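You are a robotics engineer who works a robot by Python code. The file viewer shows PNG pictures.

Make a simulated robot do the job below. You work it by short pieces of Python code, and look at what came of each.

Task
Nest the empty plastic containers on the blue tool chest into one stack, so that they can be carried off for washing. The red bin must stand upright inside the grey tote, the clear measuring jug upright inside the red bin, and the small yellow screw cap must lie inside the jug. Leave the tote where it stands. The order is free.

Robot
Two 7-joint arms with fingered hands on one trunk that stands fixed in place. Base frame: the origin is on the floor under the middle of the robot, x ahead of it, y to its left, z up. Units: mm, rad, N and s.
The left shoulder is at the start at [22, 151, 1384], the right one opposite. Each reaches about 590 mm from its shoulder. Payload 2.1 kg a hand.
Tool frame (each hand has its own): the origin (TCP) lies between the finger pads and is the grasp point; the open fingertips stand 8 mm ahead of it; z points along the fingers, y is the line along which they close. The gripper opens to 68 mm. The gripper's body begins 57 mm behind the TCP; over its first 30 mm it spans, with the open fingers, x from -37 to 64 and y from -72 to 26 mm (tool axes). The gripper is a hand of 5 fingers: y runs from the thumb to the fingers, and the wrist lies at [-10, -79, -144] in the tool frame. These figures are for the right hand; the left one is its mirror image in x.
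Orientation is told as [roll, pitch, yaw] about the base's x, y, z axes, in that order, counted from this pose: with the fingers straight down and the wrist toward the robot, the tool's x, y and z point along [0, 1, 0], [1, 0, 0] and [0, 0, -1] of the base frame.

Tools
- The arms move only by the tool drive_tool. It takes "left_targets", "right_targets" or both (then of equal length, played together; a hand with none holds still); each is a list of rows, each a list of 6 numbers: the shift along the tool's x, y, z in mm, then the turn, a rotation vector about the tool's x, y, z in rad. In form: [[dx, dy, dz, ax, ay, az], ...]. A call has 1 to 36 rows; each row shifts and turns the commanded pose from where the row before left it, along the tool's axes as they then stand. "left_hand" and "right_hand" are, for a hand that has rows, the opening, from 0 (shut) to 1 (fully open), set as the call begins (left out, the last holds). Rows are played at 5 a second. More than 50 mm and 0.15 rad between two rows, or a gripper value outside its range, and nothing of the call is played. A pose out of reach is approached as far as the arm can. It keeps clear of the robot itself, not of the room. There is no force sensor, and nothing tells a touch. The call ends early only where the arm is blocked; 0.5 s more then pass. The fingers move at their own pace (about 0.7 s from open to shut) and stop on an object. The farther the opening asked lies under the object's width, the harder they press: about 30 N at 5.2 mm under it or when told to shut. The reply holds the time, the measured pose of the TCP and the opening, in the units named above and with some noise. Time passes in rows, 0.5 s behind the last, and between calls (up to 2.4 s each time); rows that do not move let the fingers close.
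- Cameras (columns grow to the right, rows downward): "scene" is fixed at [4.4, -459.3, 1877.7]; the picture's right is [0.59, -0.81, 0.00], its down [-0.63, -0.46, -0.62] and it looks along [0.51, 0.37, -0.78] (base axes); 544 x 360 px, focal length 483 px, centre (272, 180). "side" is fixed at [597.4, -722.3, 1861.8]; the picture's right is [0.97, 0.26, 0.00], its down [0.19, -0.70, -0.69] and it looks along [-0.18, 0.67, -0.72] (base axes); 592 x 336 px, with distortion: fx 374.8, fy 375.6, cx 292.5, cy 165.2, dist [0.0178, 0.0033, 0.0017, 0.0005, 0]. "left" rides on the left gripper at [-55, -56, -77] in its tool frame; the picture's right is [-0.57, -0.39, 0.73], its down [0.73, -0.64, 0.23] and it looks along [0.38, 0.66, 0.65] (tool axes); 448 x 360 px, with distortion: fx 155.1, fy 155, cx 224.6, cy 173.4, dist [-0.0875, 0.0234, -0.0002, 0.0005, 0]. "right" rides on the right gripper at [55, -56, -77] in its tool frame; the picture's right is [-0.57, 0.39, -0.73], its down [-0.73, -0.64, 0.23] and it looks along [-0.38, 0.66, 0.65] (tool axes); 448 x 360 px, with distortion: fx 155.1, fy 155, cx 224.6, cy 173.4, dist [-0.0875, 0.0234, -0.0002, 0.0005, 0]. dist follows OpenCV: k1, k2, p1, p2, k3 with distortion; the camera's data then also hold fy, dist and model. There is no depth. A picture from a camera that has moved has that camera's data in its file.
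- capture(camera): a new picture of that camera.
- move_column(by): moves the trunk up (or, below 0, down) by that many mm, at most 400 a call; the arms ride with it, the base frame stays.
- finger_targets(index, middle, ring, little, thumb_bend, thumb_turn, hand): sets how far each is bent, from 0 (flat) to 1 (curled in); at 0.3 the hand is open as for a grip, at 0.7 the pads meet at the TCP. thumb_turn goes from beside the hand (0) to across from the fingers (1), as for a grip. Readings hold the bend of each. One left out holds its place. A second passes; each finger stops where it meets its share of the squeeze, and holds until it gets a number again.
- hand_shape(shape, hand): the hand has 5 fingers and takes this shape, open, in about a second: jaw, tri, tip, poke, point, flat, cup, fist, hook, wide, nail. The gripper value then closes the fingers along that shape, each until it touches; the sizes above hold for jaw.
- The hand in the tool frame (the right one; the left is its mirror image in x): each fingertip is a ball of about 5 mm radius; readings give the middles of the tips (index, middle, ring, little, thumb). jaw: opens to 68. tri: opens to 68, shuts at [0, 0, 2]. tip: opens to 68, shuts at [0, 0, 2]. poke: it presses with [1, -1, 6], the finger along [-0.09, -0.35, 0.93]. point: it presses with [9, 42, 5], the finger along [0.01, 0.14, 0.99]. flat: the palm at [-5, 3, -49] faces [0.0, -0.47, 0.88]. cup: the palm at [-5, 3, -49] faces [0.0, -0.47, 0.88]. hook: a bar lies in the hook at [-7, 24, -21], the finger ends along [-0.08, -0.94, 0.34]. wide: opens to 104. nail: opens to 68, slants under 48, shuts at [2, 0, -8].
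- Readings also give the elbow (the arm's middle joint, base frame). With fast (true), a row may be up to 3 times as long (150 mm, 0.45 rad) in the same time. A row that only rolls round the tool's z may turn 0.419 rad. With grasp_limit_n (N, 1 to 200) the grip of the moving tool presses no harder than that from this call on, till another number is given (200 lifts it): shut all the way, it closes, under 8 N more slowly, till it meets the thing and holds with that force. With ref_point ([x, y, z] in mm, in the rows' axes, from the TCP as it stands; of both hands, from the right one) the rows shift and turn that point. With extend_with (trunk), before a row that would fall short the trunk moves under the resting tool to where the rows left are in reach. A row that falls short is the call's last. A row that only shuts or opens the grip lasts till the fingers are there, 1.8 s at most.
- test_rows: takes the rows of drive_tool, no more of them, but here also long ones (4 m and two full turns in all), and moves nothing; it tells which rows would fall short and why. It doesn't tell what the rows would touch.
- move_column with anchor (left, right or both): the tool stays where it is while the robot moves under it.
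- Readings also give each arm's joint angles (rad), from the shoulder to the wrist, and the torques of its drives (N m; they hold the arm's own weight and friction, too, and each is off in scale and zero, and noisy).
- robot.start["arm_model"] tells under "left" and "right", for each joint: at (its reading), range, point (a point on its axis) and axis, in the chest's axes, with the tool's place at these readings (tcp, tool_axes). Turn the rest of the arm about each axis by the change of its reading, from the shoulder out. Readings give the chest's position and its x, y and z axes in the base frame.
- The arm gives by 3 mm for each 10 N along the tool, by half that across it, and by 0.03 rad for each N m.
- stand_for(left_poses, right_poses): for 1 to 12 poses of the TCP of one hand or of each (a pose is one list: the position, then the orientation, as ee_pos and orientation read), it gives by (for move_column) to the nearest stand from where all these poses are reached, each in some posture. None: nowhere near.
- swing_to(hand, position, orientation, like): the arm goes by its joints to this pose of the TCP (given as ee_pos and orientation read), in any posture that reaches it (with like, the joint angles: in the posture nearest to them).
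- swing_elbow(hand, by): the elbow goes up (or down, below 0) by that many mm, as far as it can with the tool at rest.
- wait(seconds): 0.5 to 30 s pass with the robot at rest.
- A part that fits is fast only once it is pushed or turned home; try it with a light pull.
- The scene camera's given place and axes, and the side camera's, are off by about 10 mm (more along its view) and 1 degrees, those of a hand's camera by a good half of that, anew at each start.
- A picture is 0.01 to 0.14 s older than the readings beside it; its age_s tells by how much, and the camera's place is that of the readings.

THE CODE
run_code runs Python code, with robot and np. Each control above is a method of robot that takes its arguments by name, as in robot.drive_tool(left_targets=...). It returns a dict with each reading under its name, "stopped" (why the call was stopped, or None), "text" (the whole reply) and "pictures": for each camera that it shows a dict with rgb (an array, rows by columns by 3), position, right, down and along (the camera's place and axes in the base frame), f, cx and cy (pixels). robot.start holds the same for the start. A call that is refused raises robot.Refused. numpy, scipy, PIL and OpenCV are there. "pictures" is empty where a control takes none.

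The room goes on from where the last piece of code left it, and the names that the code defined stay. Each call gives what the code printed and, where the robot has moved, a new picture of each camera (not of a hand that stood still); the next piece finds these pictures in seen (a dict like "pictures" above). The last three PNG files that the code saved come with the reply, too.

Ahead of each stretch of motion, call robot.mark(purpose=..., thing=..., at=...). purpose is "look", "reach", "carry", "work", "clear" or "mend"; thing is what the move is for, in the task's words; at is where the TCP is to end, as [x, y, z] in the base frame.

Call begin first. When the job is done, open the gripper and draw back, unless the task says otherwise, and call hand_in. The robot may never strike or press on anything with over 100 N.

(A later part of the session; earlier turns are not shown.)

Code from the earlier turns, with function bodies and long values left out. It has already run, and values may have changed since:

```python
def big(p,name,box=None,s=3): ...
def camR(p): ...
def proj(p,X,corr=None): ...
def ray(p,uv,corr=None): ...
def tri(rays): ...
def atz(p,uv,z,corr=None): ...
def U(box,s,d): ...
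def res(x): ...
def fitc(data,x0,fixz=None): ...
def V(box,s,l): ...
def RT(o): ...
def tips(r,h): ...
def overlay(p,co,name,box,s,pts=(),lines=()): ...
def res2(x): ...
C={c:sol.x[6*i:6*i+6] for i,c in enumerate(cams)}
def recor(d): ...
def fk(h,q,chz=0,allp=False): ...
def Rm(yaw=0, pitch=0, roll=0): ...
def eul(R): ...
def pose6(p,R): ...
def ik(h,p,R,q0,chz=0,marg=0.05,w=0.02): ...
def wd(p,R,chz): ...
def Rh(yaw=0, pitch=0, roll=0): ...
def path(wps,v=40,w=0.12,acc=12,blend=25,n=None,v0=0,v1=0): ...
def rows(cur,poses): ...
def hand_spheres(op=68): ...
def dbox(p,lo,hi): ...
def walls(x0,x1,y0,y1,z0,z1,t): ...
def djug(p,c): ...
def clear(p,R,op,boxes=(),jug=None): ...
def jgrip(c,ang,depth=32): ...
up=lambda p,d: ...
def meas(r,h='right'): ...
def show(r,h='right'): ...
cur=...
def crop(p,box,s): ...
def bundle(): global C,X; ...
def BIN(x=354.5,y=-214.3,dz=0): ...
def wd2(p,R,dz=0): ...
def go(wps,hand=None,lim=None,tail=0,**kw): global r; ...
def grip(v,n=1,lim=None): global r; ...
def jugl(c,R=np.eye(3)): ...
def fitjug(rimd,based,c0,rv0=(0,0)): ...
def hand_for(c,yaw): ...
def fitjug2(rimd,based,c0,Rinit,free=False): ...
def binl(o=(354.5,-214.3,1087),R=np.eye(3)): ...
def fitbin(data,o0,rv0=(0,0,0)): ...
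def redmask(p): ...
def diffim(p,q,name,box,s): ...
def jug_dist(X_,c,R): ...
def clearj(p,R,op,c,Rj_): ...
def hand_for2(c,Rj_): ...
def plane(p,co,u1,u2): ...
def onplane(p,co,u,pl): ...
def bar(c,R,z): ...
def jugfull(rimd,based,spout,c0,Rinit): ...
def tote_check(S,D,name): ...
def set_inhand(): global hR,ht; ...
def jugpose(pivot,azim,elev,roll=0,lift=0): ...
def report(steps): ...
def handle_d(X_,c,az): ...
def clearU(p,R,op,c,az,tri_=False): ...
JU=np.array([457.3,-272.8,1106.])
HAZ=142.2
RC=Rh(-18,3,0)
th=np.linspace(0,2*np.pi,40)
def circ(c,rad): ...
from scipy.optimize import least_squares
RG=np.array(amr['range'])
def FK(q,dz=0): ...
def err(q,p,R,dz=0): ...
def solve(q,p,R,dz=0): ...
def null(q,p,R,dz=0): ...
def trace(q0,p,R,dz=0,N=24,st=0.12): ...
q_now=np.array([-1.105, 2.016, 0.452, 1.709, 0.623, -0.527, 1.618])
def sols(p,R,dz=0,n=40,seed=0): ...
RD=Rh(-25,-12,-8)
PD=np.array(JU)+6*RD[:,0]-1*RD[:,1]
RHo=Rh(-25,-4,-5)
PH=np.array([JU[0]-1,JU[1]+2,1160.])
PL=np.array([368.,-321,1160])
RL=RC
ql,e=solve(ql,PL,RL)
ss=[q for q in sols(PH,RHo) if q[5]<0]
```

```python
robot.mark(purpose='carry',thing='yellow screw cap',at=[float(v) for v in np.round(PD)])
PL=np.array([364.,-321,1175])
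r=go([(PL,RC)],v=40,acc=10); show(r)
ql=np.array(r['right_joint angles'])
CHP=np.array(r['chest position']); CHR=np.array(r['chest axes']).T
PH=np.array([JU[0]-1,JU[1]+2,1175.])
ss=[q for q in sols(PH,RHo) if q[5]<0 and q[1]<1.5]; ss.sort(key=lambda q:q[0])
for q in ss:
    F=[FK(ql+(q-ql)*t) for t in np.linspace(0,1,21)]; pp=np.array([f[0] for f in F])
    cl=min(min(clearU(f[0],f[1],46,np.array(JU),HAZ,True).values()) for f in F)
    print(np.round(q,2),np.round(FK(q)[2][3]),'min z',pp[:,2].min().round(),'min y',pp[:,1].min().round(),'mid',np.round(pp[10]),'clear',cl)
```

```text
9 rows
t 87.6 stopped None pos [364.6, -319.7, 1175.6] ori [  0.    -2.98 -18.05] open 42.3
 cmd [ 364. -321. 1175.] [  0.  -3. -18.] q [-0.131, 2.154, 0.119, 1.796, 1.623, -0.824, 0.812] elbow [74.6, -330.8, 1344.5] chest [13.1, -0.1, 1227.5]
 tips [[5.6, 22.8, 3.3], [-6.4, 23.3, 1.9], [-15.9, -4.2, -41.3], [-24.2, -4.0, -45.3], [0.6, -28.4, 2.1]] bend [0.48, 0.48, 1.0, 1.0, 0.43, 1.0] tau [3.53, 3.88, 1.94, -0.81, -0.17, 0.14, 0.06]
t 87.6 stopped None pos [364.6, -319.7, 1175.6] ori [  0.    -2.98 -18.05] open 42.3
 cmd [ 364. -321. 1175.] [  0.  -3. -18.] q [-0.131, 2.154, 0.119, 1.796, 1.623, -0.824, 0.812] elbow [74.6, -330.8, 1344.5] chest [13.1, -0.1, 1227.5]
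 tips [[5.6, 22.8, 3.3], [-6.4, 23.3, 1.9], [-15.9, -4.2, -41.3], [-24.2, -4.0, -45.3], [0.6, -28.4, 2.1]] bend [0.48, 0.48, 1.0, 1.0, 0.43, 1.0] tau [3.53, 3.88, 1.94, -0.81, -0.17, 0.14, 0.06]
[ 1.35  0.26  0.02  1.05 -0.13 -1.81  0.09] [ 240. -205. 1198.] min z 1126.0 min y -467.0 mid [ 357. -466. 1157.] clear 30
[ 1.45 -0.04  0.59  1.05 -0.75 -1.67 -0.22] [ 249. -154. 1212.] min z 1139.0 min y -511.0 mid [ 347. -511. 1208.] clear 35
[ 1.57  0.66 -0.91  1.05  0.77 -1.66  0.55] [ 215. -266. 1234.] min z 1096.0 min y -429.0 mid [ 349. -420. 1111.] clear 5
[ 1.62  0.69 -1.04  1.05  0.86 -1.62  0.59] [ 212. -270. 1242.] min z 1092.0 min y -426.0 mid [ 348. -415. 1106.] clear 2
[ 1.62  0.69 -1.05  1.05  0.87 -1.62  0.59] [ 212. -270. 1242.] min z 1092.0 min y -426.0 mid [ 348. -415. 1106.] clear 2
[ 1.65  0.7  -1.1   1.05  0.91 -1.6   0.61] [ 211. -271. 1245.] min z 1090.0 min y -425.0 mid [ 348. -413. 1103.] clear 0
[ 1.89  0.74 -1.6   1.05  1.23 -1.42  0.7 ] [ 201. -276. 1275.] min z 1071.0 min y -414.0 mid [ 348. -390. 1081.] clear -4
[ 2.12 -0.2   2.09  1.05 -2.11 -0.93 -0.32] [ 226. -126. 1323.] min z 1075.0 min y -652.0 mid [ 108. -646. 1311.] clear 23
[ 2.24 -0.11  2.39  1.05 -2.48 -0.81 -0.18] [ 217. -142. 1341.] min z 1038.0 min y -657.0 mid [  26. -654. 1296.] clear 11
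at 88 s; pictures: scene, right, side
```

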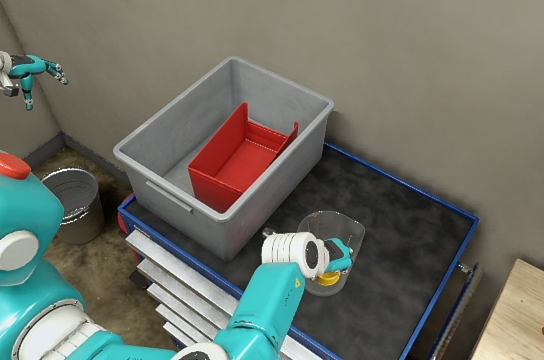

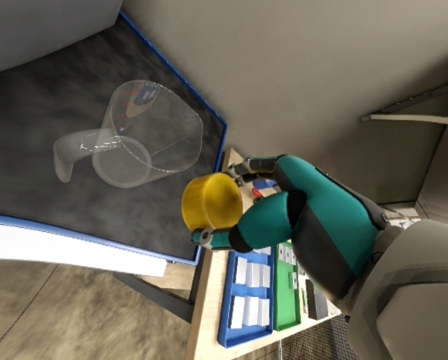

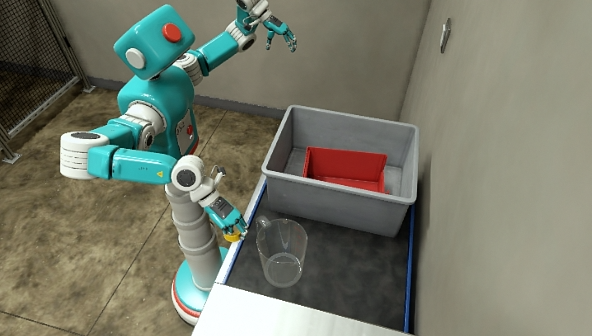

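```python
p6=pose6(PH,RHo); print(p6)
try:
    r=robot.swing_to(hand='right',position=p6[:3],orientation=p6[3:],like=[1.36,0.21,0.11,1.05,-0.23,-1.80,0.04])
    cur['right']=(PH.copy(),RHo.copy()); show(r)
except robot.Refused as e: print('refused',e)
```

```text
[456.3, -270.8, 1175.0, -0.08726646259971649, 0.06981317007977328, -0.43633231299858244]
refused it found no way there; nothing moved
at 88 s; pictures: scene, side
```

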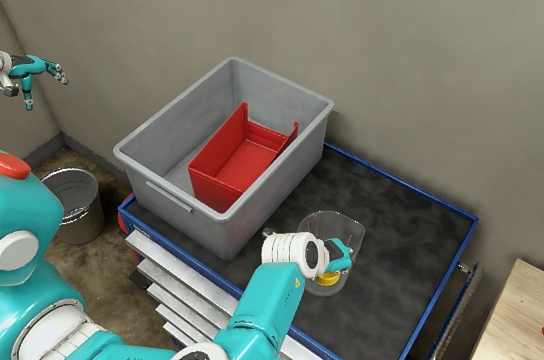

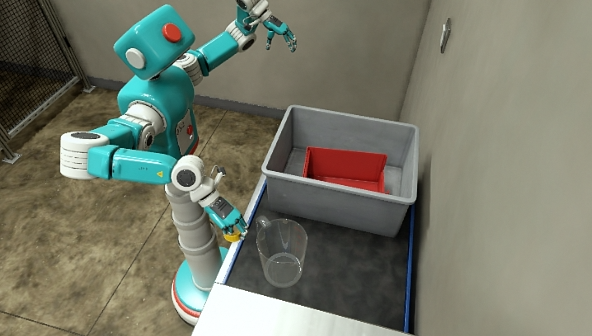

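```python
def manifold(q0,p,R,N=30,st=0.08):
    q0,e=solve(np.array(q0,float),p,R); out=[]
    for sg in (1,-1):
        q=q0.copy(); n0=null(q,p,R)*sg; seq=[]
        for k in range(N):
            n=null(q,p,R); n*=np.sign(n@n0); n0=n
            q,e=solve(q+st*n,p,R); seq.append(q)
        out=seq[::-1]+[q0] if sg==1 else out+seq
    return out
def segd(x,a,b):
    t=np.clip((x-a)@(b-a)/max(1e-9,(b-a)@(b-a)),0,1); return np.linalg.norm(x-a-t*(b-a))
p0=FK(ql)[0]
for PH_ in ([456,-271,1175],[456,-271,1150],[440,-280,1150],[420,-295,1160],[400,-305,1165]):
    PH_=np.array(PH_,float); print(PH_)
    for q in manifold([1.36,0.21,0.11,1.05,-0.23,-1.80,0.04],PH_,RHo,N=10,st=0.12)[::2]:
        F=[FK(ql+(q-ql)*t) for t in np.linspace(0,1,21)]; pp=np.array([f[0] for f in F])
        cl=min(min(clearU(f[0],f[1],46,np.array(JU),HAZ,True).values()) for f in F)
        tilt=max(np.degrees(np.arccos(-f[1][2,2])) for f in F)
        print('  ',np.round(q,2),'sink %.0f dev %.0f clear %d tilt %.0f'%(min(p0[2],PH_[2])-pp[:,2].min(),max(segd(x,p0,PH_) for x in pp),cl,tilt))
```

```text
[ 456. -271. 1175.]
   [ 1.46  0.57 -0.62  1.05  0.53 -1.74  0.44] sink 69 dev 130 clear 13 tilt 9
   [ 1.41  0.51 -0.47  1.05  0.39 -1.78  0.37] sink 64 dev 133 clear 18 tilt 10
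   [ 1.38  0.44 -0.32  1.05  0.24 -1.8   0.29] sink 60 dev 137 clear 22 tilt 11
   [ 1.36  0.37 -0.17  1.05  0.08 -1.81  0.21] sink 55 dev 142 clear 25 tilt 13
   [ 1.35  0.29 -0.03  1.05 -0.07 -1.81  0.12] sink 50 dev 149 clear 29 tilt 16
   [ 1.36  0.21  0.11  1.05 -0.23 -1.8   0.04] sink 46 dev 157 clear 32 tilt 19
   [ 1.37  0.14  0.25  1.05 -0.39 -1.78 -0.04] sink 42 dev 167 clear 34 tilt 23
   [ 1.39  0.06  0.39  1.05 -0.54 -1.74 -0.12] sink 39 dev 178 clear 35 tilt 27
   [ 1.43 -0.01  0.54  1.05 -0.69 -1.69 -0.19] sink 36 dev 192 clear 35 tilt 31
   [ 1.48 -0.08  0.68  1.05 -0.84 -1.63 -0.25] sink 35 dev 208 clear 36 tilt 36
   [ 1.53 -0.14  0.84  1.05 -0.98 -1.56 -0.31] sink 34 dev 227 clear 36 tilt 40
[ 456. -271. 1150.]
   [ 1.36  0.59 -0.6   1.11  0.52 -1.71  0.47] sink 55 dev 129 clear 3 tilt 8
   [ 1.31  0.52 -0.44  1.11  0.38 -1.75  0.4 ] sink 51 dev 131 clear 5 tilt 9
   [ 1.28  0.45 -0.29  1.11  0.24 -1.77  0.31] sink 46 dev 135 clear 8 tilt 11
   [ 1.26  0.37 -0.15  1.11  0.09 -1.79  0.23] sink 43 dev 139 clear 9 tilt 13
code80:18: RuntimeWarning: invalid value encountered in arccos
  tilt=max(np.degrees(np.arccos(-f[1][2,2])) for f in F)
   [ 1.26  0.29 -0.01  1.11 -0.07 -1.79  0.14] sink 39 dev 145 clear 11 tilt 15
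   [ 1.26  0.21  0.13  1.11 -0.22 -1.77  0.05] sink 35 dev 152 clear 13 tilt 19
   [ 1.28  0.13  0.26  1.11 -0.37 -1.75 -0.04] sink 31 dev 160 clear 14 tilt 22
   [ 1.3   0.05  0.4   1.11 -0.52 -1.71 -0.12] sink 28 dev 171 clear 15 tilt 26
   [ 1.34 -0.03  0.55  1.11 -0.67 -1.66 -0.2 ] sink 26 dev 184 clear 16 tilt 31
   [ 1.39 -0.1   0.69  1.12 -0.81 -1.6  -0.27] sink 24 dev 200 clear 18 tilt 35
   [ 1.45 -0.16  0.84  1.12 -0.95 -1.53 -0.32] sink 24 dev 218 clear 21 tilt 40
[ 440. -280. 1150.]
   [ 1.29  0.65 -0.54  1.25  0.53 -1.77  0.47] sink 46 dev 120 clear 8 tilt 7
   [ 1.24  0.58 -0.39  1.25  0.4  -1.81  0.39] sink 43 dev 122 clear 9 tilt 8
   [ 1.21  0.49 -0.24  1.25  0.25 -1.84  0.3 ] sink 39 dev 125 clear 11 tilt 10
   [ 1.2   0.41 -0.11  1.25  0.1  -1.86  0.2 ] sink 36 dev 129 clear 14 tilt 12
   [ 1.19  0.32  0.02  1.25 -0.05 -1.86  0.11] sink 32 dev 135 clear 17 tilt 14
   [ 1.2   0.23  0.15  1.25 -0.2  -1.85  0.01] sink 28 dev 141 clear 20 tilt 18
   [ 1.22  0.15  0.28  1.25 -0.35 -1.82 -0.09] sink 25 dev 149 clear 22 tilt 21
   [ 1.25  0.06  0.41  1.25 -0.5  -1.78 -0.18] sink 21 dev 159 clear 24 tilt 26
   [ 1.29 -0.02  0.54  1.25 -0.65 -1.72 -0.26] sink 19 dev 172 clear 26 tilt 30
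   [ 1.34 -0.1   0.68  1.25 -0.79 -1.66 -0.34] sink 18 dev 187 clear 26 tilt 35
   [ 1.41 -0.17  0.83  1.25 -0.92 -1.58 -0.41] sink 17 dev 206 clear 26 tilt 40
[ 420. -295. 1160.]
   [ 1.24  0.72 -0.46  1.36  0.56 -1.84  0.45] sink 41 dev 112 clear 24 tilt 6
   [ 1.2   0.64 -0.32  1.36  0.42 -1.89  0.36] sink 37 dev 114 clear 26 tilt 7
   [ 1.17  0.55 -0.18  1.36  0.28 -1.92  0.26] sink 34 dev 117 clear 29 tilt 9
   [ 1.16  0.46 -0.06  1.36  0.13 -1.94  0.16] sink 31 dev 122 clear 32 tilt 11
   [ 1.16  0.37  0.06  1.36 -0.03 -1.94  0.06] sink 27 dev 128 clear 35 tilt 14
   [ 1.17  0.28  0.18  1.36 -0.18 -1.93 -0.05] sink 24 dev 134 clear 35 tilt 18
   [ 1.2   0.19  0.3   1.36 -0.33 -1.91 -0.15] sink 20 dev 143 clear 36 tilt 21
   [ 1.23  0.1   0.42  1.36 -0.48 -1.87 -0.25] sink 17 dev 153 clear 37 tilt 26
   [ 1.28  0.01  0.54  1.36 -0.63 -1.81 -0.35] sink 15 dev 166 clear 38 tilt 30
   [ 1.33 -0.07  0.67  1.36 -0.77 -1.74 -0.43] sink 13 dev 181 clear 39 tilt 35
   [ 1.4  -0.14  0.81  1.36 -0.9  -1.67 -0.5 ] sink 12 dev 200 clear 40 tilt 40
[ 400. -305. 1165.]
   [ 1.18  0.78 -0.37  1.48  0.58 -1.91  0.44] sink 34 dev 104 clear 38 tilt 6
   [ 1.14  0.69 -0.24  1.48  0.44 -1.96  0.34] sink 31 dev 106 clear 40 tilt 7
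   [ 1.12  0.6  -0.12  1.48  0.3  -1.99  0.24] sink 29 dev 110 clear 41 tilt 9
   [ 1.12  0.5  -0.    1.48  0.15 -2.02  0.13] sink 25 dev 114 clear 42 tilt 11
   [ 1.12  0.41  0.11  1.48 -0.01 -2.02  0.02] sink 22 dev 120 clear 43 tilt 15
   [ 1.14  0.31  0.21  1.48 -0.16 -2.02 -0.1 ] sink 19 dev 127 clear 45 tilt 18
   [ 1.16  0.22  0.32  1.48 -0.32 -1.99 -0.21] sink 15 dev 136 clear 46 tilt 22
   [ 1.2   0.13  0.43  1.48 -0.47 -1.95 -0.31] sink 13 dev 146 clear 48 tilt 26
   [ 1.25  0.04  0.55  1.48 -0.61 -1.89 -0.41] sink 10 dev 158 clear 49 tilt 30
   [ 1.31 -0.05  0.67  1.48 -0.75 -1.83 -0.5 ] sink 9 dev 174 clear 50 tilt 35
   [ 1.38 -0.12  0.79  1.48 -0.88 -1.74 -0.58] sink 8 dev 192 clear 50 tilt 40
at 88 s; pictures: none, as the robot has not moved
```

```python
PH=np.array([430.,-288,1158])
qe,e=solve(np.array([1.18,0.38,0.02,1.3,0,-1.9,0.12]),PH,RHo)
F=[FK(ql+(qe-ql)*t) for t in np.linspace(0,1,21)]; pp=np.array([f[0] for f in F])
print(np.round(qe,2),pp[:,2].min(),min(min(clearU(f[0],f[1],46,np.array(JU),HAZ,True).values()) for f in F))
p6=pose6(PH,RHo)
try:
    r=robot.swing_to(hand='right',position=p6[:3],orientation=p6[3:],like=[float(v) for v in qe])
    cur['right']=(PH.copy(),RHo.copy()); show(r)
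except robot.Refused as e: print('refused',e)
```

```text
[ 1.19  0.37  0.01  1.3   0.   -1.91  0.11] 1126.029053923312 27
refused it found no way there; nothing moved
at 88 s; pictures: scene, side
```

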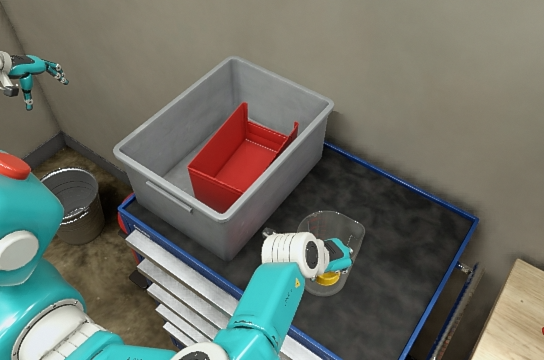

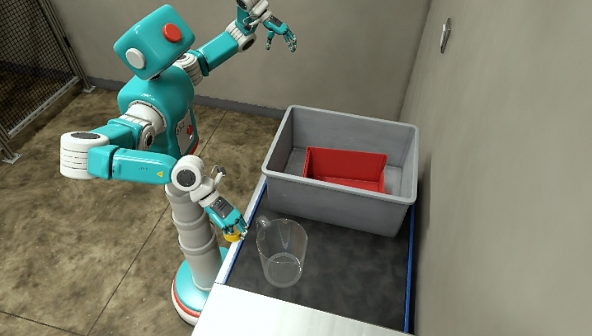

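```python
def T(wps,**k):
    ps=path([cur['right']]+wps,**dict(dict(v=36,w=0.12,acc=10,blend=30),**k))
    t=robot.test_rows(right_targets=rows(cur['right'],ps)[:36])['text']
    return len(ps),t.split('\n')[0][:260]
A=lambda *a: np.array(a,float)
print(T([(A(456,-271,1160),RHo),(PD,RD)]))
for pit in (-4,5,15):
    for dep in (60,75):
        R=Rh(-25,pit,0); print(pit,dep,T([(A(456,-271,1150),R),(A(457,-271,1106-dep),R)]))
for v in ([330,-340,1150],[310,-340,1120],[300,-300,1100],[330,-380,1100]):
    for pit in (0,30):
        print(v,pit,T([(A(*v),Rh(-18,pit,0)),(A(380,-316,1150),Rh(-20,pit/2,0)),(A(456,-271,1150),RHo),(PD,RD)]))
```

```text
(10, 'right hand would fall short: row 8, 9 (row 8: joint 1, 2 at its end (1 is at the shoulder); short by 23.0 mm and 0.035 rad; another posture of the arm reaches the last pose; with extend_with the robot looks for a place from which the rows are in reach)')
-4 60 (10, 'every row is in reach')
-4 75 (10, 'every row is in reach')
5 60 (10, 'every row is in reach')
5 75 (10, 'every row is in reach')
15 60 (10, 'every row is in reach')
15 75 (10, 'every row is in reach')
[330, -340, 1150] 0 (12, 'right hand would fall short: row 10, 11 (row 10: joint 1, 2 at its end (1 is at the shoulder); short by 24.0 mm and 0.035 rad; another posture of the arm reaches the last pose; with extend_with the robot looks for a place from which the rows are in reach)')
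[330, -340, 1150] 30 (15, 'every row is in reach')
[310, -340, 1120] 0 (13, 'right hand would fall short: row 11, 12 (row 11: joint 1, 2 at its end (1 is at the shoulder); short by 23.0 mm and 0.035 rad; another posture of the arm reaches the last pose; with extend_with the robot looks for a place from which the rows are in reach)')
[310, -340, 1120] 30 (16, 'every row is in reach')
[300, -300, 1100] 0 (14, 'every row is in reach')
[300, -300, 1100] 30 (16, 'every row is in reach')
[330, -380, 1100] 0 (14, 'right hand would fall short: row 12, 13, 14 (row 12: joint 1, 2 at its end (1 is at the shoulder); short by 24.0 mm and 0.035 rad; another posture of the arm reaches the last pose; with extend_with the robot looks for a place from which the rows are in reach)')
[330, -380, 1100] 30 (16, 'every row is in reach')
at 88 s; pictures: scene, side
```

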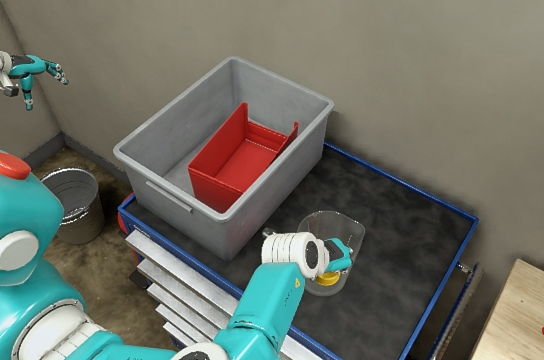

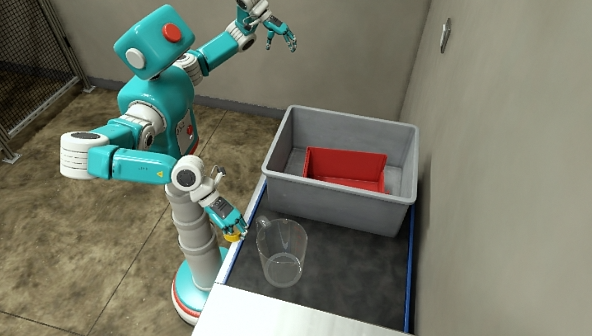

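```python
out=[]
for v,pit in [([364,-321,1160],10),([364,-321,1160],18),([364,-321,1160],25),([364,-321,1150],32),([380,-316,1150],25),([380,-316,1150],35),([345,-321,1150],10),([345,-321,1150],18),([345,-321,1140],25),([330,-315,1140],8),([330,-315,1140],16)]:
    n,t=T([(A(*v),Rh(-19,pit,-1)),(A(456,-271,1150),RHo),(PD,RD)])
    print(v,pit,n,t[:70])
```

```text
[364, -321, 1160] 10 11 right hand would fall short: row 9, 10 (row 9: joint 1, 2 at its end (
[364, -321, 1160] 18 12 right hand would fall short: row 10, 11 (row 10: joint 1, 2 at its end
[364, -321, 1160] 25 14 right hand would fall short: row 12, 13, 14 (row 12: joint 1, 2 at its
[364, -321, 1150] 32 16 right hand would fall short: row 14, 15 (row 14: joint 1, 2 at its end
[380, -316, 1150] 25 14 right hand would fall short: row 12, 13, 14 (row 12: joint 1, 2 at its
[380, -316, 1150] 35 17 right hand would fall short: row 15, 16 (row 15: joint 1, 2 at its end
[345, -321, 1150] 10 11 right hand would fall short: row 9, 10 (row 9: joint 1, 2 at its end (
[345, -321, 1150] 18 12 right hand would fall short: row 10, 11 (row 10: joint 1, 2 at its end
[345, -321, 1140] 25 14 right hand would fall short: row 12, 13, 14 (row 12: joint 1, 2 at its
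[330, -315, 1140] 8 12 right hand would fall short: row 10, 11 (row 10: joint 1, 2 at its end
[330, -315, 1140] 16 12 right hand would fall short: row 10, 11 (row 10: joint 1, 2 at its end
at 88 s; pictures: scene, side
```

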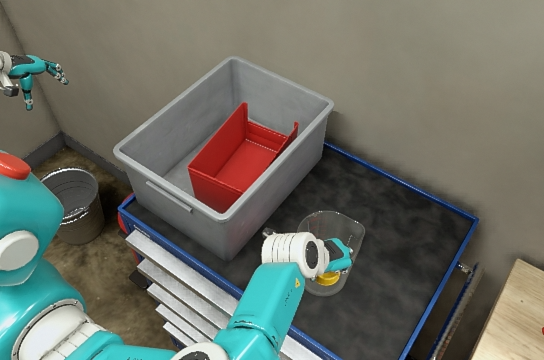

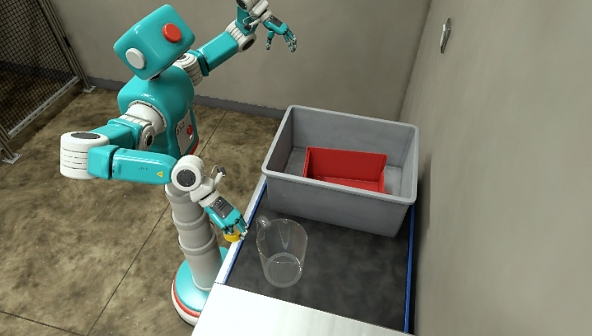

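```python
cand=[]
for pit in (-4,-6,-8,-10):
  for roll in (-16,-8,0):
    R=Rh(-25,pit,roll)
    for dep in (86,83,80,77,74,71,68):
        best=None
        for ox in range(-9,19,3):
            for oy in range(-9,10,3):
                p=np.array(JU)+ox*R[:,0]+oy*R[:,1]; p[2]=JU[2]-dep
                c=clearU(p,R,54,np.array(JU),HAZ,True); m=min(c.values())
                if best is None or m>best[0]: best=(m,ox,oy,p,round(wd2(p,R)))
        if best[0]>=8:
            p=best[3]; n,t=T([(np.r_[p[:2],1150],Rh(-25,pit/2,roll/2)),(p,R)])
            print(pit,roll,dep,best[:3],best[4],t[:130]); cand.append((pit,roll,dep,p,R)); break
```

```text
-4 -16 71 (8, -9, 3) 388 right hand would fall short: row 8, 9 (row 8: joint 1, 2 at its end (1 is at the shoulder); short by 5.0 mm and 0.0 rad; another p
-4 -8 74 (9, 3, 6) 389 right hand would fall short: row 9 (row 9: joint 1, 2 at its end (1 is at the shoulder); short by 16.0 mm and 0.017 rad; another p
-4 0 74 (9, 12, 6) 387 right hand would fall short: row 9 (row 9: joint 1, 2 at its end (1 is at the shoulder); short by 7.0 mm and 0.0 rad; another post
-6 -16 74 (8, -6, 3) 393 right hand would fall short: row 8, 9 (row 8: joint 1, 2 at its end (1 is at the shoulder); short by 12.0 mm and 0.017 rad; anothe
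-6 -8 80 (8, 3, 6) 394 right hand would fall short: row 8, 9 (row 8: joint 1, 2 at its end (1 is at the shoulder); short by 13.0 mm and 0.017 rad; anothe
-6 0 77 (8, 9, 3) 388 right hand would fall short: row 9 (row 9: joint 1, 2 at its end (1 is at the shoulder); short by 7.0 mm and 0.0 rad; another post
-8 -16 77 (8, -9, 0) 395 right hand would fall short: row 8, 9 (row 8: joint 1, 2 at its end (1 is at the shoulder); short by 15.0 mm and 0.017 rad; anothe
-8 -8 83 (8, 6, 6) 400 right hand would fall short: row 8, 9 (row 8: joint 1, 2 at its end (1 is at the shoulder); short by 23.0 mm and 0.017 rad; anothe
-8 0 80 (8, 12, 3) 394 right hand would fall short: row 8, 9 (row 8: joint 1, 2 at its end (1 is at the shoulder); short by 4.0 mm and 0.0 rad; another p
-10 -16 80 (8, -6, 0) 401 right hand would fall short: row 8, 9 (row 8: joint 1, 2 at its end (1 is at the shoulder); short by 24.0 mm and 0.035 rad; anothe
-10 -8 86 (8, 6, 3) 403 right hand would fall short: row 8, 9 (row 8: joint 1, 2 at its end (1 is at the shoulder); short by 26.0 mm and 0.017 rad; anothe
-10 0 83 (8, 15, 0) 397 right hand would fall short: row 9, 10 (row 9: joint 1, 2 at its end (1 is at the shoulder); short by 16.0 mm and 0.017 rad; anoth
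at 88 s; pictures: scene, side
```

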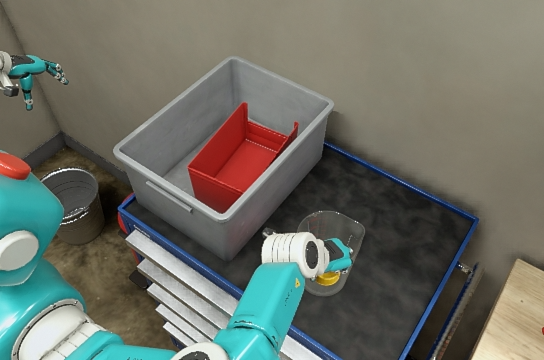

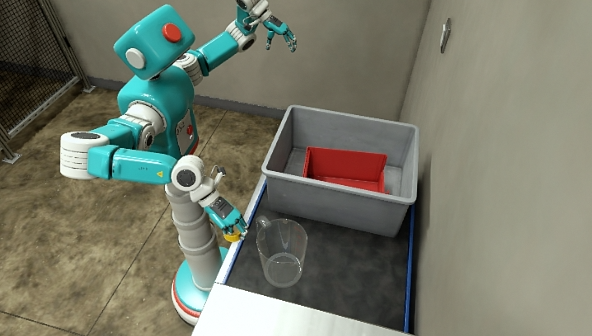

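```python
done=False
for PH_,R_,sd in [([445,-278,1160],Rh(-22,14,0),[1.1,0.4,0.0,1.4,0,-1.7,0.1]),([445,-278,1160],Rh(-22,14,0),[1.1,0.7,-0.5,1.4,0.5,-1.6,0.4]),([420,-295,1160],Rh(-20,22,0),[1.0,0.7,-0.3,1.7,0.4,-1.7,0.3]),([400,-305,1150],Rh(-20,15,0),[1.1,0.9,-0.6,1.7,0.7,-1.7,0.5])]:
    PH_=np.array(PH_,float); qe,e=solve(np.array(sd),PH_,R_)
    F=[FK(ql+(qe-ql)*t) for t in np.linspace(0,1,21)]; pp=np.array([f[0] for f in F])
    cl=min(min(clearU(f[0],f[1],46,np.array(JU),HAZ,True).values()) for f in F)
    print(np.round(qe,2),'sink',round(PH_[2]-pp[:,2].min()),'dev',round(max(segd(x,p0,PH_) for x in pp)),'clear',cl)
    if cl<18: continue
    p6=pose6(PH_,R_)
    try:
        r=robot.swing_to(hand='right',position=p6[:3],orientation=p6[3:],like=[float(v) for v in qe])
        cur['right']=(PH_.copy(),R_.copy()); show(r); done=True; break
    except robot.Refused as e: print('refused',e)
```

```text
[ 0.97  0.36  0.07  1.61  0.06 -1.69  0.16] sink 23 dev 92 clear 25
refused it found no way there; nothing moved
[ 1.05  0.76 -0.4   1.61  0.48 -1.57  0.58] sink 35 dev 87 clear 21
refused it found no way there; nothing moved
[ 0.76  0.77 -0.1   1.86  0.41 -1.52  0.48] sink 20 dev 63 clear 33
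t 89.9 stopped None pos [420.5, -295.3, 1160.2] ori [ -0.06 -22.12 -20.17] open 41.5
 cmd [ 420. -295. 1160.] [  0. -22. -20.] q [0.791, 0.899, -0.223, 1.887, 0.494, -1.482, 0.621] elbow [140.9, -316.3, 1140.5] chest [13.7, 0.2, 1227.7]
 tips [[5.6, 22.8, 3.3], [-6.4, 23.3, 1.9], [-15.9, -4.2, -41.3], [-24.2, -4.0, -45.3], [0.6, -28.4, 2.1]] bend [0.48, 0.48, 1.0, 1.0, 0.43, 1.0] tau [4.82, 2.12, 1.61, 0.63, -0.22, 0.27, 0.06]
at 90 s; pictures: scene, right, side
```

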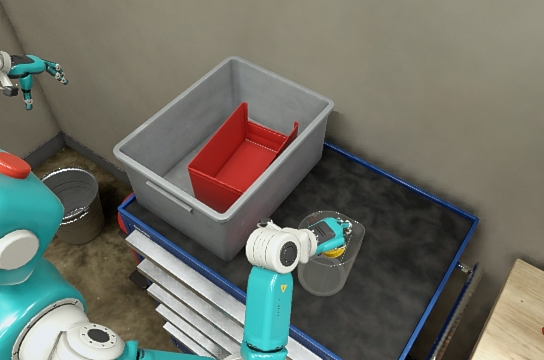

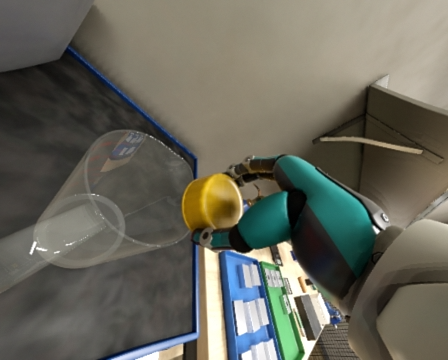

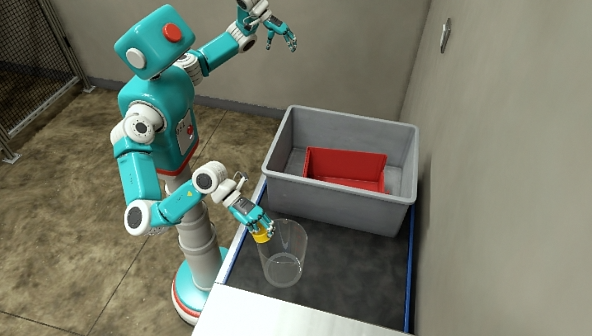

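```python
RD=Rh(-25,-14,-8); PD=np.array(JU)+6*RD[:,0]-3*RD[:,1]; PD[2]=JU[2]-85
wc=[(np.r_[PD[:2]+[0,-2],1135],Rh(-23,0,-4)),(np.r_[PD[:2]+[1,0],1070],Rh(-25,-11,-7)),(PD,RD)]
ps=path([cur['right']]+wc,v=28,w=0.11,acc=8,blend=25)
ok=True
for p,R in ps:
    cp=p+R@np.array([0,-3,2]); cc=[cp+R@np.array([23*np.cos(t),23*np.sin(t),z]) for t in th[::3] for z in (-11,11)]
    d=min(np.hypot(np.hypot(*(c_[:2]-JU[:2]))-(59.2-max(0,(JU[2]-c_[2]))*9.7/144),max(0,c_[2]-JU[2])) for c_ in cc)
    m=min(clearU(p,R,46,np.array(JU),HAZ,True).items(),key=lambda x:x[1]); ok&=(m[1]>=8 and d>=10)
    print(np.round(p),round(wd2(p,R)),m,round(d))
print(clearU(PD,RD,54,np.array(JU),HAZ,True),ok)
if ok:
    r1=go(wc,v=28,w=0.11,acc=8,blend=25)
    if r1: r=r1; show(r)
```

```text
[ 422. -294. 1159.] 296 ('thumb', 36) 32
[ 426. -290. 1156.] 304 ('thumb', 34) 30
[ 434. -285. 1151.] 318 ('thumb', 33) 29
[ 443. -278. 1144.] 339 ('thumb', 33) 31
[ 453. -271. 1135.] 361 ('thumb', 32) 33
[ 457. -267. 1112.] 377 ('thumb', 22) 29
[ 458. -267. 1085.] 389 ('thumb', 19) 26
[ 458. -266. 1058.] 398 ('finger', 18) 23
[ 457. -266. 1038.] 403 ('camera', 15) 22
[ 457. -266. 1026.] 406 ('camera', 10) 21
[ 457. -266. 1021.] 407 ('camera', 9) 20
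{'finger': 14, 'thumb': 14, 'palm': 16, 'wriststack': 11, 'wrist': 30, 'camera': 9, 'stalk': 18} True
11 rows
t 92.6 stopped None pos [457.8, -264.2, 1021.5] ori [ -8.02  13.75 -24.87] open 42.3
 cmd [ 456.99 -266.1  1021.  ] [ -8.  14. -25.] q [1.126, 0.468, -0.55, 0.895, 0.424, -1.506, 0.433] elbow [219.5, -238.4, 1153.8] chest [14.5, 0.5, 1226.4]
 tips [[4.2, 22.5, 2.8], [-5.4, 23.6, 2.0], [-17.0, -3.0, -43.2], [-24.2, -4.0, -45.3], [0.6, -28.4, 2.1]] bend [0.48, 0.49, 1.0, 1.0, 0.43, 0.99] tau [6.75, 0.65, 0.79, 1.58, -0.17, 0.19, -0.01]
t 92.6 stopped None pos [457.8, -264.2, 1021.5] ori [ -8.02  13.75 -24.87] open 42.3
 cmd [ 456.99 -266.1  1021.  ] [ -8.  14. -25.] q [1.126, 0.468, -0.55, 0.895, 0.424, -1.506, 0.433] elbow [219.5, -238.4, 1153.8] chest [14.5, 0.5, 1226.4]
 tips [[4.2, 22.5, 2.8], [-5.4, 23.6, 2.0], [-17.0, -3.0, -43.2], [-24.2, -4.0, -45.3], [0.6, -28.4, 2.1]] bend [0.48, 0.49, 1.0, 1.0, 0.43, 0.99] tau [6.75, 0.65, 0.79, 1.58, -0.17, 0.19, -0.01]
at 93 s; pictures: scene, right, side
```

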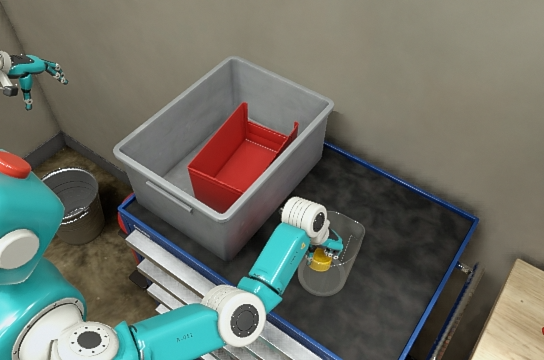

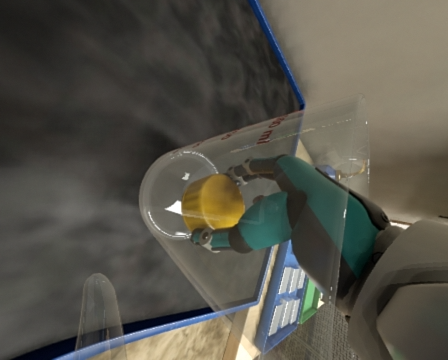

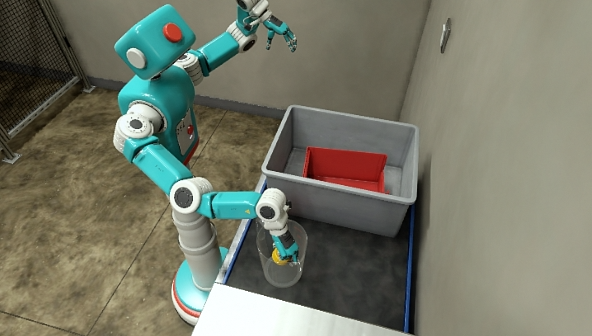

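```python
robot.mark(purpose='clear',thing='yellow screw cap',at=[440,-275,1140])
r=grip(0.8,n=1); show(r)
```

```text
t 94.5 stopped None pos [457.0, -264.8, 1021.0] ori [ -8.08  13.75 -24.87] open 55.1
 cmd [ 456.99 -266.1  1021.  ] [ -8.  14. -25.] q [1.119, 0.473, -0.548, 0.909, 0.426, -1.513, 0.436] elbow [212.6, -239.2, 1152.6] chest [14.5, 0.5, 1226.4]
 tips [[4.5, 32.0, 3.8], [-5.2, 31.8, 1.5], [-16.7, -4.9, -37.4], [-24.2, -5.9, -40.5], [-0.2, -33.3, 2.2]] bend [0.38, 0.38, 0.95, 0.97, 0.38, 0.99] tau [6.15, 1.34, 1.17, 1.72, -0.04, 0.06, 0.04]
t 94.5 stopped None pos [457.0, -264.8, 1021.0] ori [ -8.08  13.75 -24.87] open 55.1
 cmd [ 456.99 -266.1  1021.  ] [ -8.  14. -25.] q [1.119, 0.473, -0.548, 0.909, 0.426, -1.513, 0.436] elbow [212.6, -239.2, 1152.6] chest [14.5, 0.5, 1226.4]
 tips [[4.5, 32.0, 3.8], [-5.2, 31.8, 1.5], [-16.7, -4.9, -37.4], [-24.2, -5.9, -40.5], [-0.2, -33.3, 2.2]] bend [0.38, 0.38, 0.95, 0.97, 0.38, 0.99] tau [6.15, 1.34, 1.17, 1.72, -0.04, 0.06, 0.04]
at 95 s; pictures: scene, right, side
```

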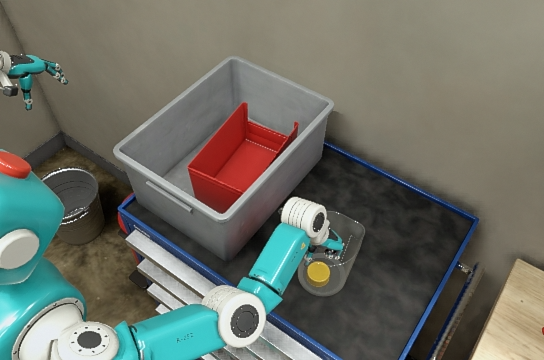

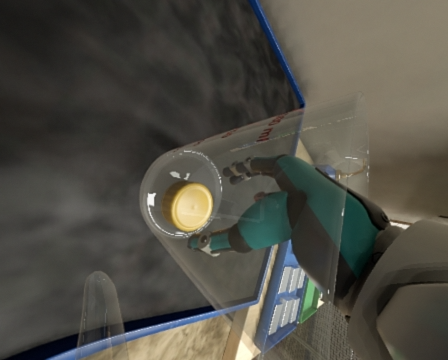

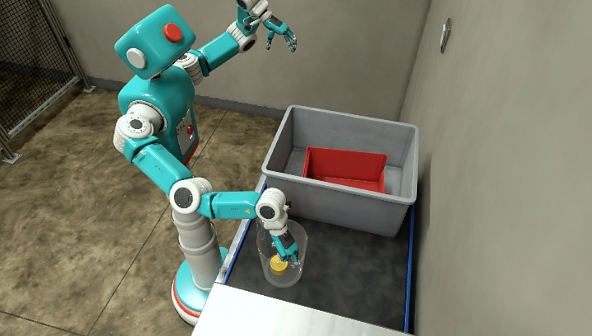

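```python
S=dict(seen)
CHP=np.array(r['chest position']); CHR=np.array(r['chest axes']).T; SH=CHP+CHR@np.array([16.4,-147.6,0.6]); print(SH)
L=[circ(JU,59.2),circ((JU[0],JU[1],962),49.5)]
overlay(S['right'],C['right'],'a.png',(60,60,400,360),3,pts=tips(r,'right'),lines=L)
# bin axis and planned jug place
BO=np.array([449.6,-9.2]); bya=np.radians(7.3); bu=np.array([np.cos(bya),np.sin(bya)]); bv=np.array([-bu[1],bu[0]])
def bp(a,b,z): return np.r_[BO+a*bu+b*bv,z]
JT=bp(125,0,971)
Lb=[np.array([bp(0,-71.5,1090),bp(0,71.5,1090),bp(230,71.5,1090),bp(230,-71.5,1090),bp(0,-71.5,1090)]),np.array([bp(200,-66,971),bp(200,66,971)]),np.array([bp(100,66,971),bp(200,66,971)]),circ(JT,49.5),circ(JT+[0,0,119],57.5)]
overlay(S['scene'],C['scene'],'b.png',(170,85,320,235),6,lines=Lb)
overlay(S['side'],C['side'],'c.png',(290,125,410,215),7,lines=Lb)
RG_=Rh(-5,14,0); PG=np.array([JU[0]+55.5*np.cos(np.radians(175)),JU[1]+55.5*np.sin(np.radians(175)),1071.])+1.5*RG_[:,0]
wg=[(np.array([458,-266,1075.]),Rh(-24,-9,-6)),(np.array([452,-267,1134.]),Rh(-17,2,-2)),(PG+[0,0,64],Rh(-6,13,0)),(PG,RG_)]
ps=path([cur['right']]+wg,v=30,w=0.12,acc=9,blend=20)
for p,R in ps: print(np.round(p),round(wd2(p,R)),clearU(p,R,32,np.array(JU),HAZ,False))
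print(robot.test_rows(right_targets=rows(cur['right'],ps))['text'])
```

```text
[  30.91 -147.1  1226.32]
[ 457. -266. 1026.] 404 {'finger': 14, 'thumb': 24, 'palm': 17, 'wriststack': 13, 'wrist': 34, 'camera': 10, 'stalk': 21}
[ 457. -266. 1038.] 400 {'finger': 16, 'thumb': 25, 'palm': 19, 'wriststack': 21, 'wrist': 45, 'camera': 15, 'stalk': 28}
[ 458. -266. 1058.] 394 {'finger': 18, 'thumb': 27, 'palm': 24, 'wriststack': 36, 'wrist': 63, 'camera': 29, 'stalk': 43}
[ 457. -266. 1084.] 383 {'finger': 25, 'thumb': 25, 'palm': 43, 'wriststack': 57, 'wrist': 86, 'camera': 51, 'stalk': 66}
[ 454. -267. 1112.] 368 {'finger': 30, 'thumb': 25, 'palm': 69, 'wriststack': 79, 'wrist': 109, 'camera': 75, 'stalk': 91}
[ 446. -267. 1132.] 349 {'finger': 44, 'thumb': 29, 'palm': 83, 'wriststack': 94, 'wrist': 125, 'camera': 90, 'stalk': 106}
[ 428. -267. 1134.] 322 {'finger': 45, 'thumb': 20, 'palm': 79, 'wriststack': 96, 'wrist': 129, 'camera': 88, 'stalk': 104}
[ 408. -267. 1132.] 295 {'finger': 35, 'thumb': 18, 'palm': 74, 'wriststack': 98, 'wrist': 131, 'camera': 86, 'stalk': 102}
[ 402. -266. 1108.] 286 {'finger': 16, 'thumb': 12, 'palm': 49, 'wriststack': 80, 'wrist': 112, 'camera': 66, 'stalk': 81}
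[ 402. -266. 1088.] 286 {'finger': 6, 'thumb': 13, 'palm': 30, 'wriststack': 64, 'wrist': 97, 'camera': 49, 'stalk': 65}
[ 402. -266. 1076.] 287 {'finger': 2, 'thumb': 14, 'palm': 18, 'wriststack': 56, 'wrist': 88, 'camera': 41, 'stalk': 56}
[ 402. -266. 1071.] 287 {'finger': 1, 'thumb': 14, 'palm': 13, 'wriststack': 53, 'wrist': 84, 'camera': 38, 'stalk': 53}
every row is in reach
right fingertips at the last pose, as now bent (base frame): [[434.0, -264.0, 1076.0], [433.0, -274.0, 1077.0], [387.0, -282.0, 1105.0], [384.0, -289.0, 1109.0], [371.0, -264.0, 1061.0]]
at 95 s; pictures: scene, side, a.png, b.png, c.png
```

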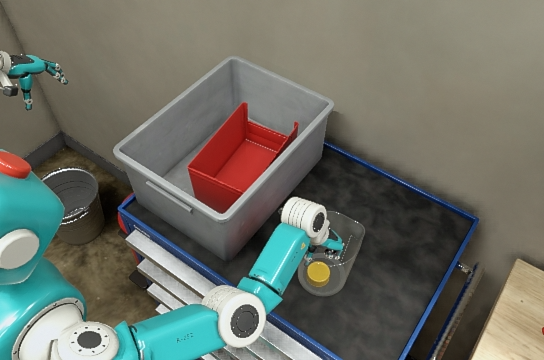

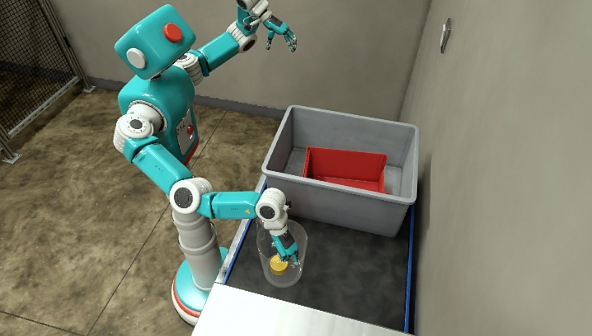

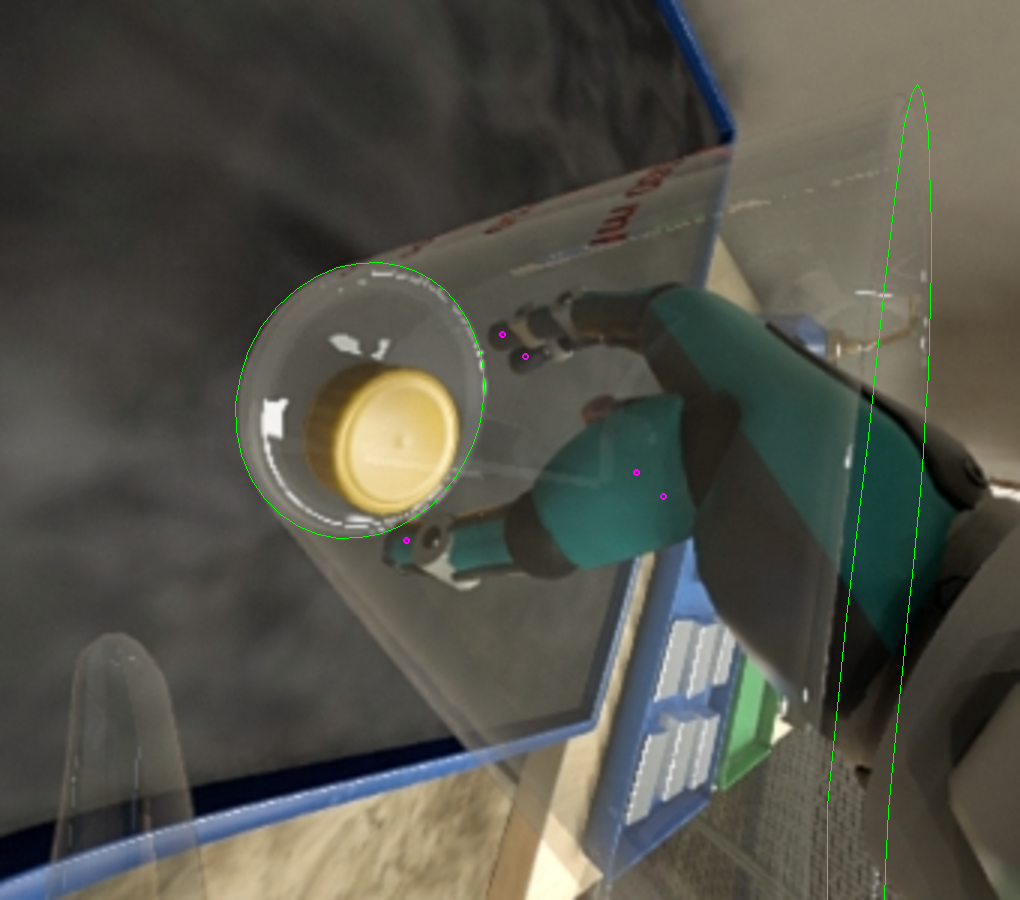

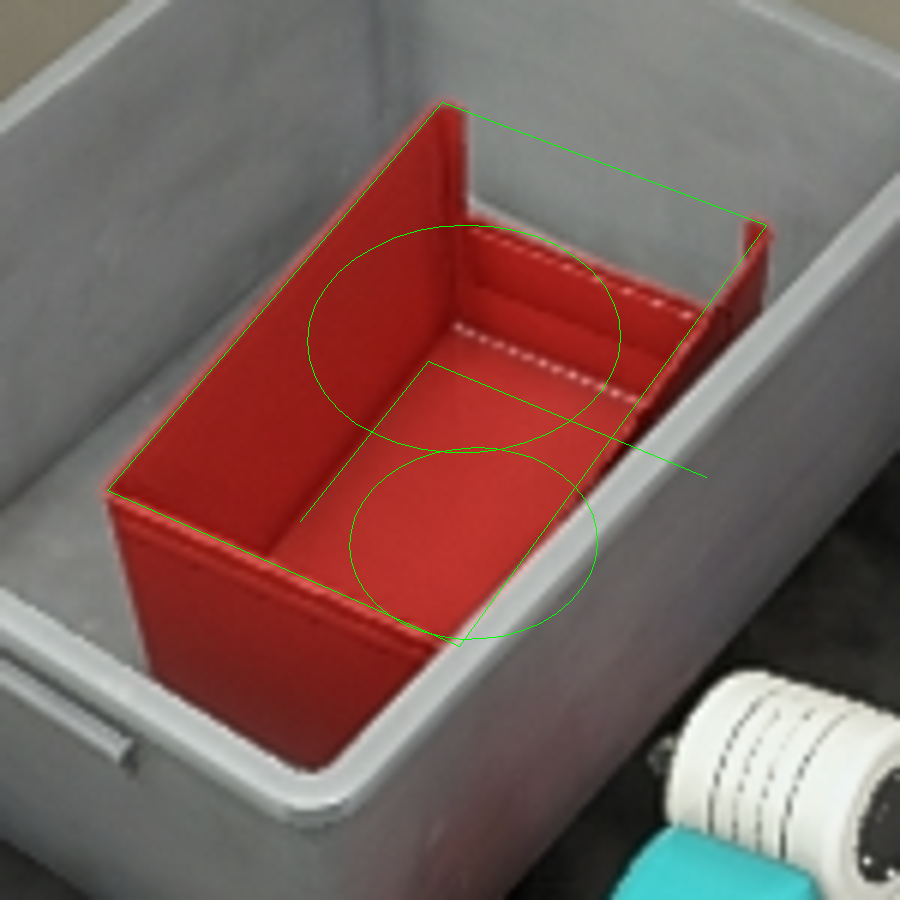

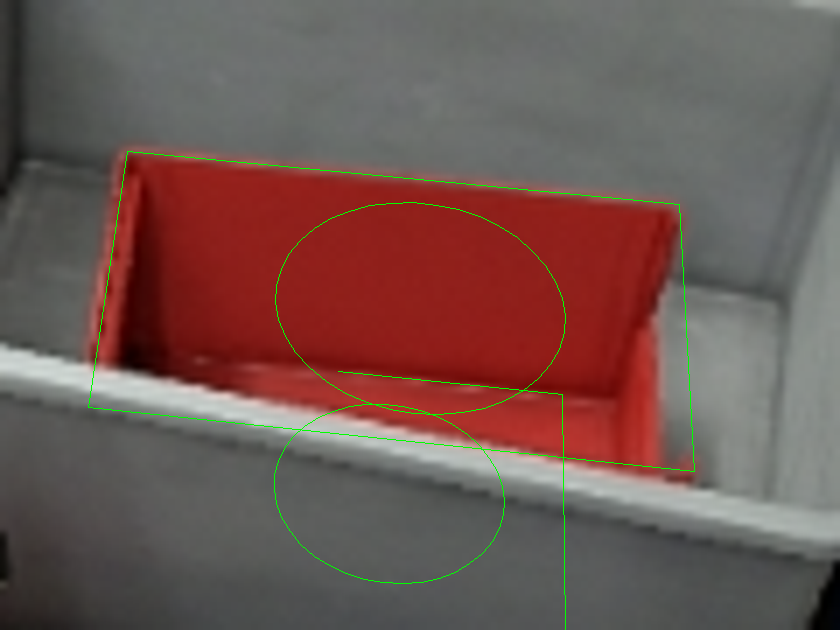

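```python
robot.mark(purpose='reach',thing='clear measuring jug',at=[float(v) for v in np.round(PG)])
wg1=[(np.array([458,-266,1075.]),Rh(-24,-9,-6)),(np.array([453,-267,1136.]),Rh(-17,2,-2)),(PG+[0,0,62],RG_)]
ps=path([cur['right']]+wg1,v=30,w=0.12,acc=9,blend=20)
cl=[min(clearU(p,R,55,np.array(JU),HAZ,True).values()) for p,R in ps]; print(cl)
print(clearU(PG+[0,0,62],RG_,68,np.array(JU),HAZ,False),clearU(PG,RG_,54,np.array(JU),HAZ,False))
if min(cl)>=8:
    r1=go(wg1,v=30,w=0.12,acc=9,blend=20)
    if r1:
        r=r1; show(r)
        r=robot.hand_shape(shape='jaw',hand='right'); show(r)
```

```text
[10, 14, 16, 14, 17, 23, 17, 20, 25, 27]
{'finger': 45, 'thumb': 32, 'palm': 75, 'wriststack': 101, 'wrist': 133, 'camera': 88, 'stalk': 104} {'finger': 5, 'thumb': 17, 'palm': 13, 'wriststack': 53, 'wrist': 84, 'camera': 38, 'stalk': 53}
10 rows
t 97.4 stopped None pos [402.9, -267.3, 1133.3] ori [  0.   -13.81  -5.16] open 55.1
 cmd [ 402.14 -266.47 1133.  ] [  0. -14.  -5.] q [0.703, 0.902, -0.152, 1.909, 0.749, -1.478, 0.422] elbow [132.4, -320.7, 1133.1] chest [13.7, 0.3, 1226.0]
 tips [[4.5, 32.0, 3.8], [-5.2, 31.8, 1.5], [-16.7, -4.9, -37.4], [-24.2, -5.9, -40.5], [-0.2, -33.3, 2.2]] bend [0.38, 0.38, 0.95, 0.97, 0.38, 0.99] tau [4.62, 2.3, 1.62, 0.66, -0.13, 0.28, -0.01]
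t 97.4 stopped None pos [402.9, -267.3, 1133.3] ori [  0.   -13.81  -5.16] open 55.1
 cmd [ 402.14 -266.47 1133.  ] [  0. -14.  -5.] q [0.703, 0.902, -0.152, 1.909, 0.749, -1.478, 0.422] elbow [132.4, -320.7, 1133.1] chest [13.7, 0.3, 1226.0]
 tips [[4.5, 32.0, 3.8], [-5.2, 31.8, 1.5], [-16.7, -4.9, -37.4], [-24.2, -5.9, -40.5], [-0.2, -33.3, 2.2]] bend [0.38, 0.38, 0.95, 0.97, 0.38, 0.99] tau [4.62, 2.3, 1.62, 0.66, -0.13, 0.28, -0.01]
t 98.3 stopped None pos [403.0, -267.3, 1133.3] ori [  0.   -13.81  -5.16] open 65.2
 cmd [ 402.14 -266.47 1133.  ] [  0. -14.  -5.] q [0.703, 0.902, -0.152, 1.909, 0.749, -1.478, 0.422] elbow [132.4, -320.7, 1133.1] chest [13.7, 0.3, 1226.0]
 tips [[3.7, 37.5, 1.8], [-7.0, 37.9, 3.4], [-19.4, 32.3, 0.8], [-29.4, 29.9, -9.5], [-0.2, -39.7, 1.1]] bend [0.3, 0.31, 0.37, 0.44, 0.33, 0.98] tau [4.26, 2.69, 1.8, 0.94, -0.11, 0.25, 0.01]
at 98 s; pictures: scene, right, side
```

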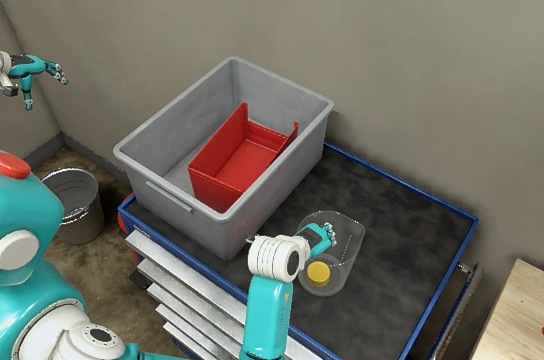

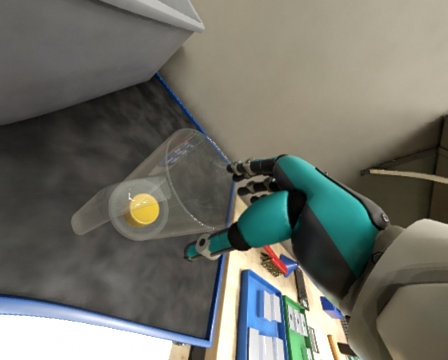

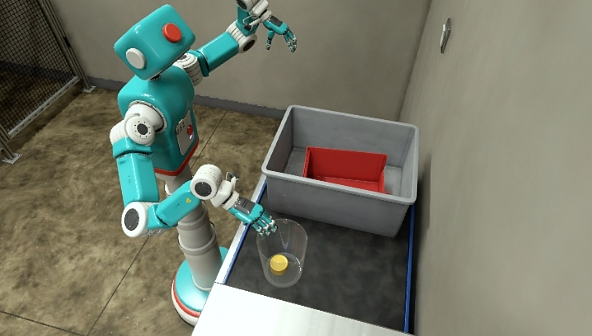

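```python
S=dict(seen)
ha=np.radians(HAZ)
Lh=np.array([[JU[0]+rr*np.cos(ha),JU[1]+rr*np.sin(ha),z] for rr,z in ((59,1102),(90,1100),(96,1080),(96,1000))])
overlay(S['right'],C['right'],'a.png',(60,110,280,280),5,pts=tips(r,'right'),lines=L+[Lh])
```

```text
at 98 s; pictures: a.png
```

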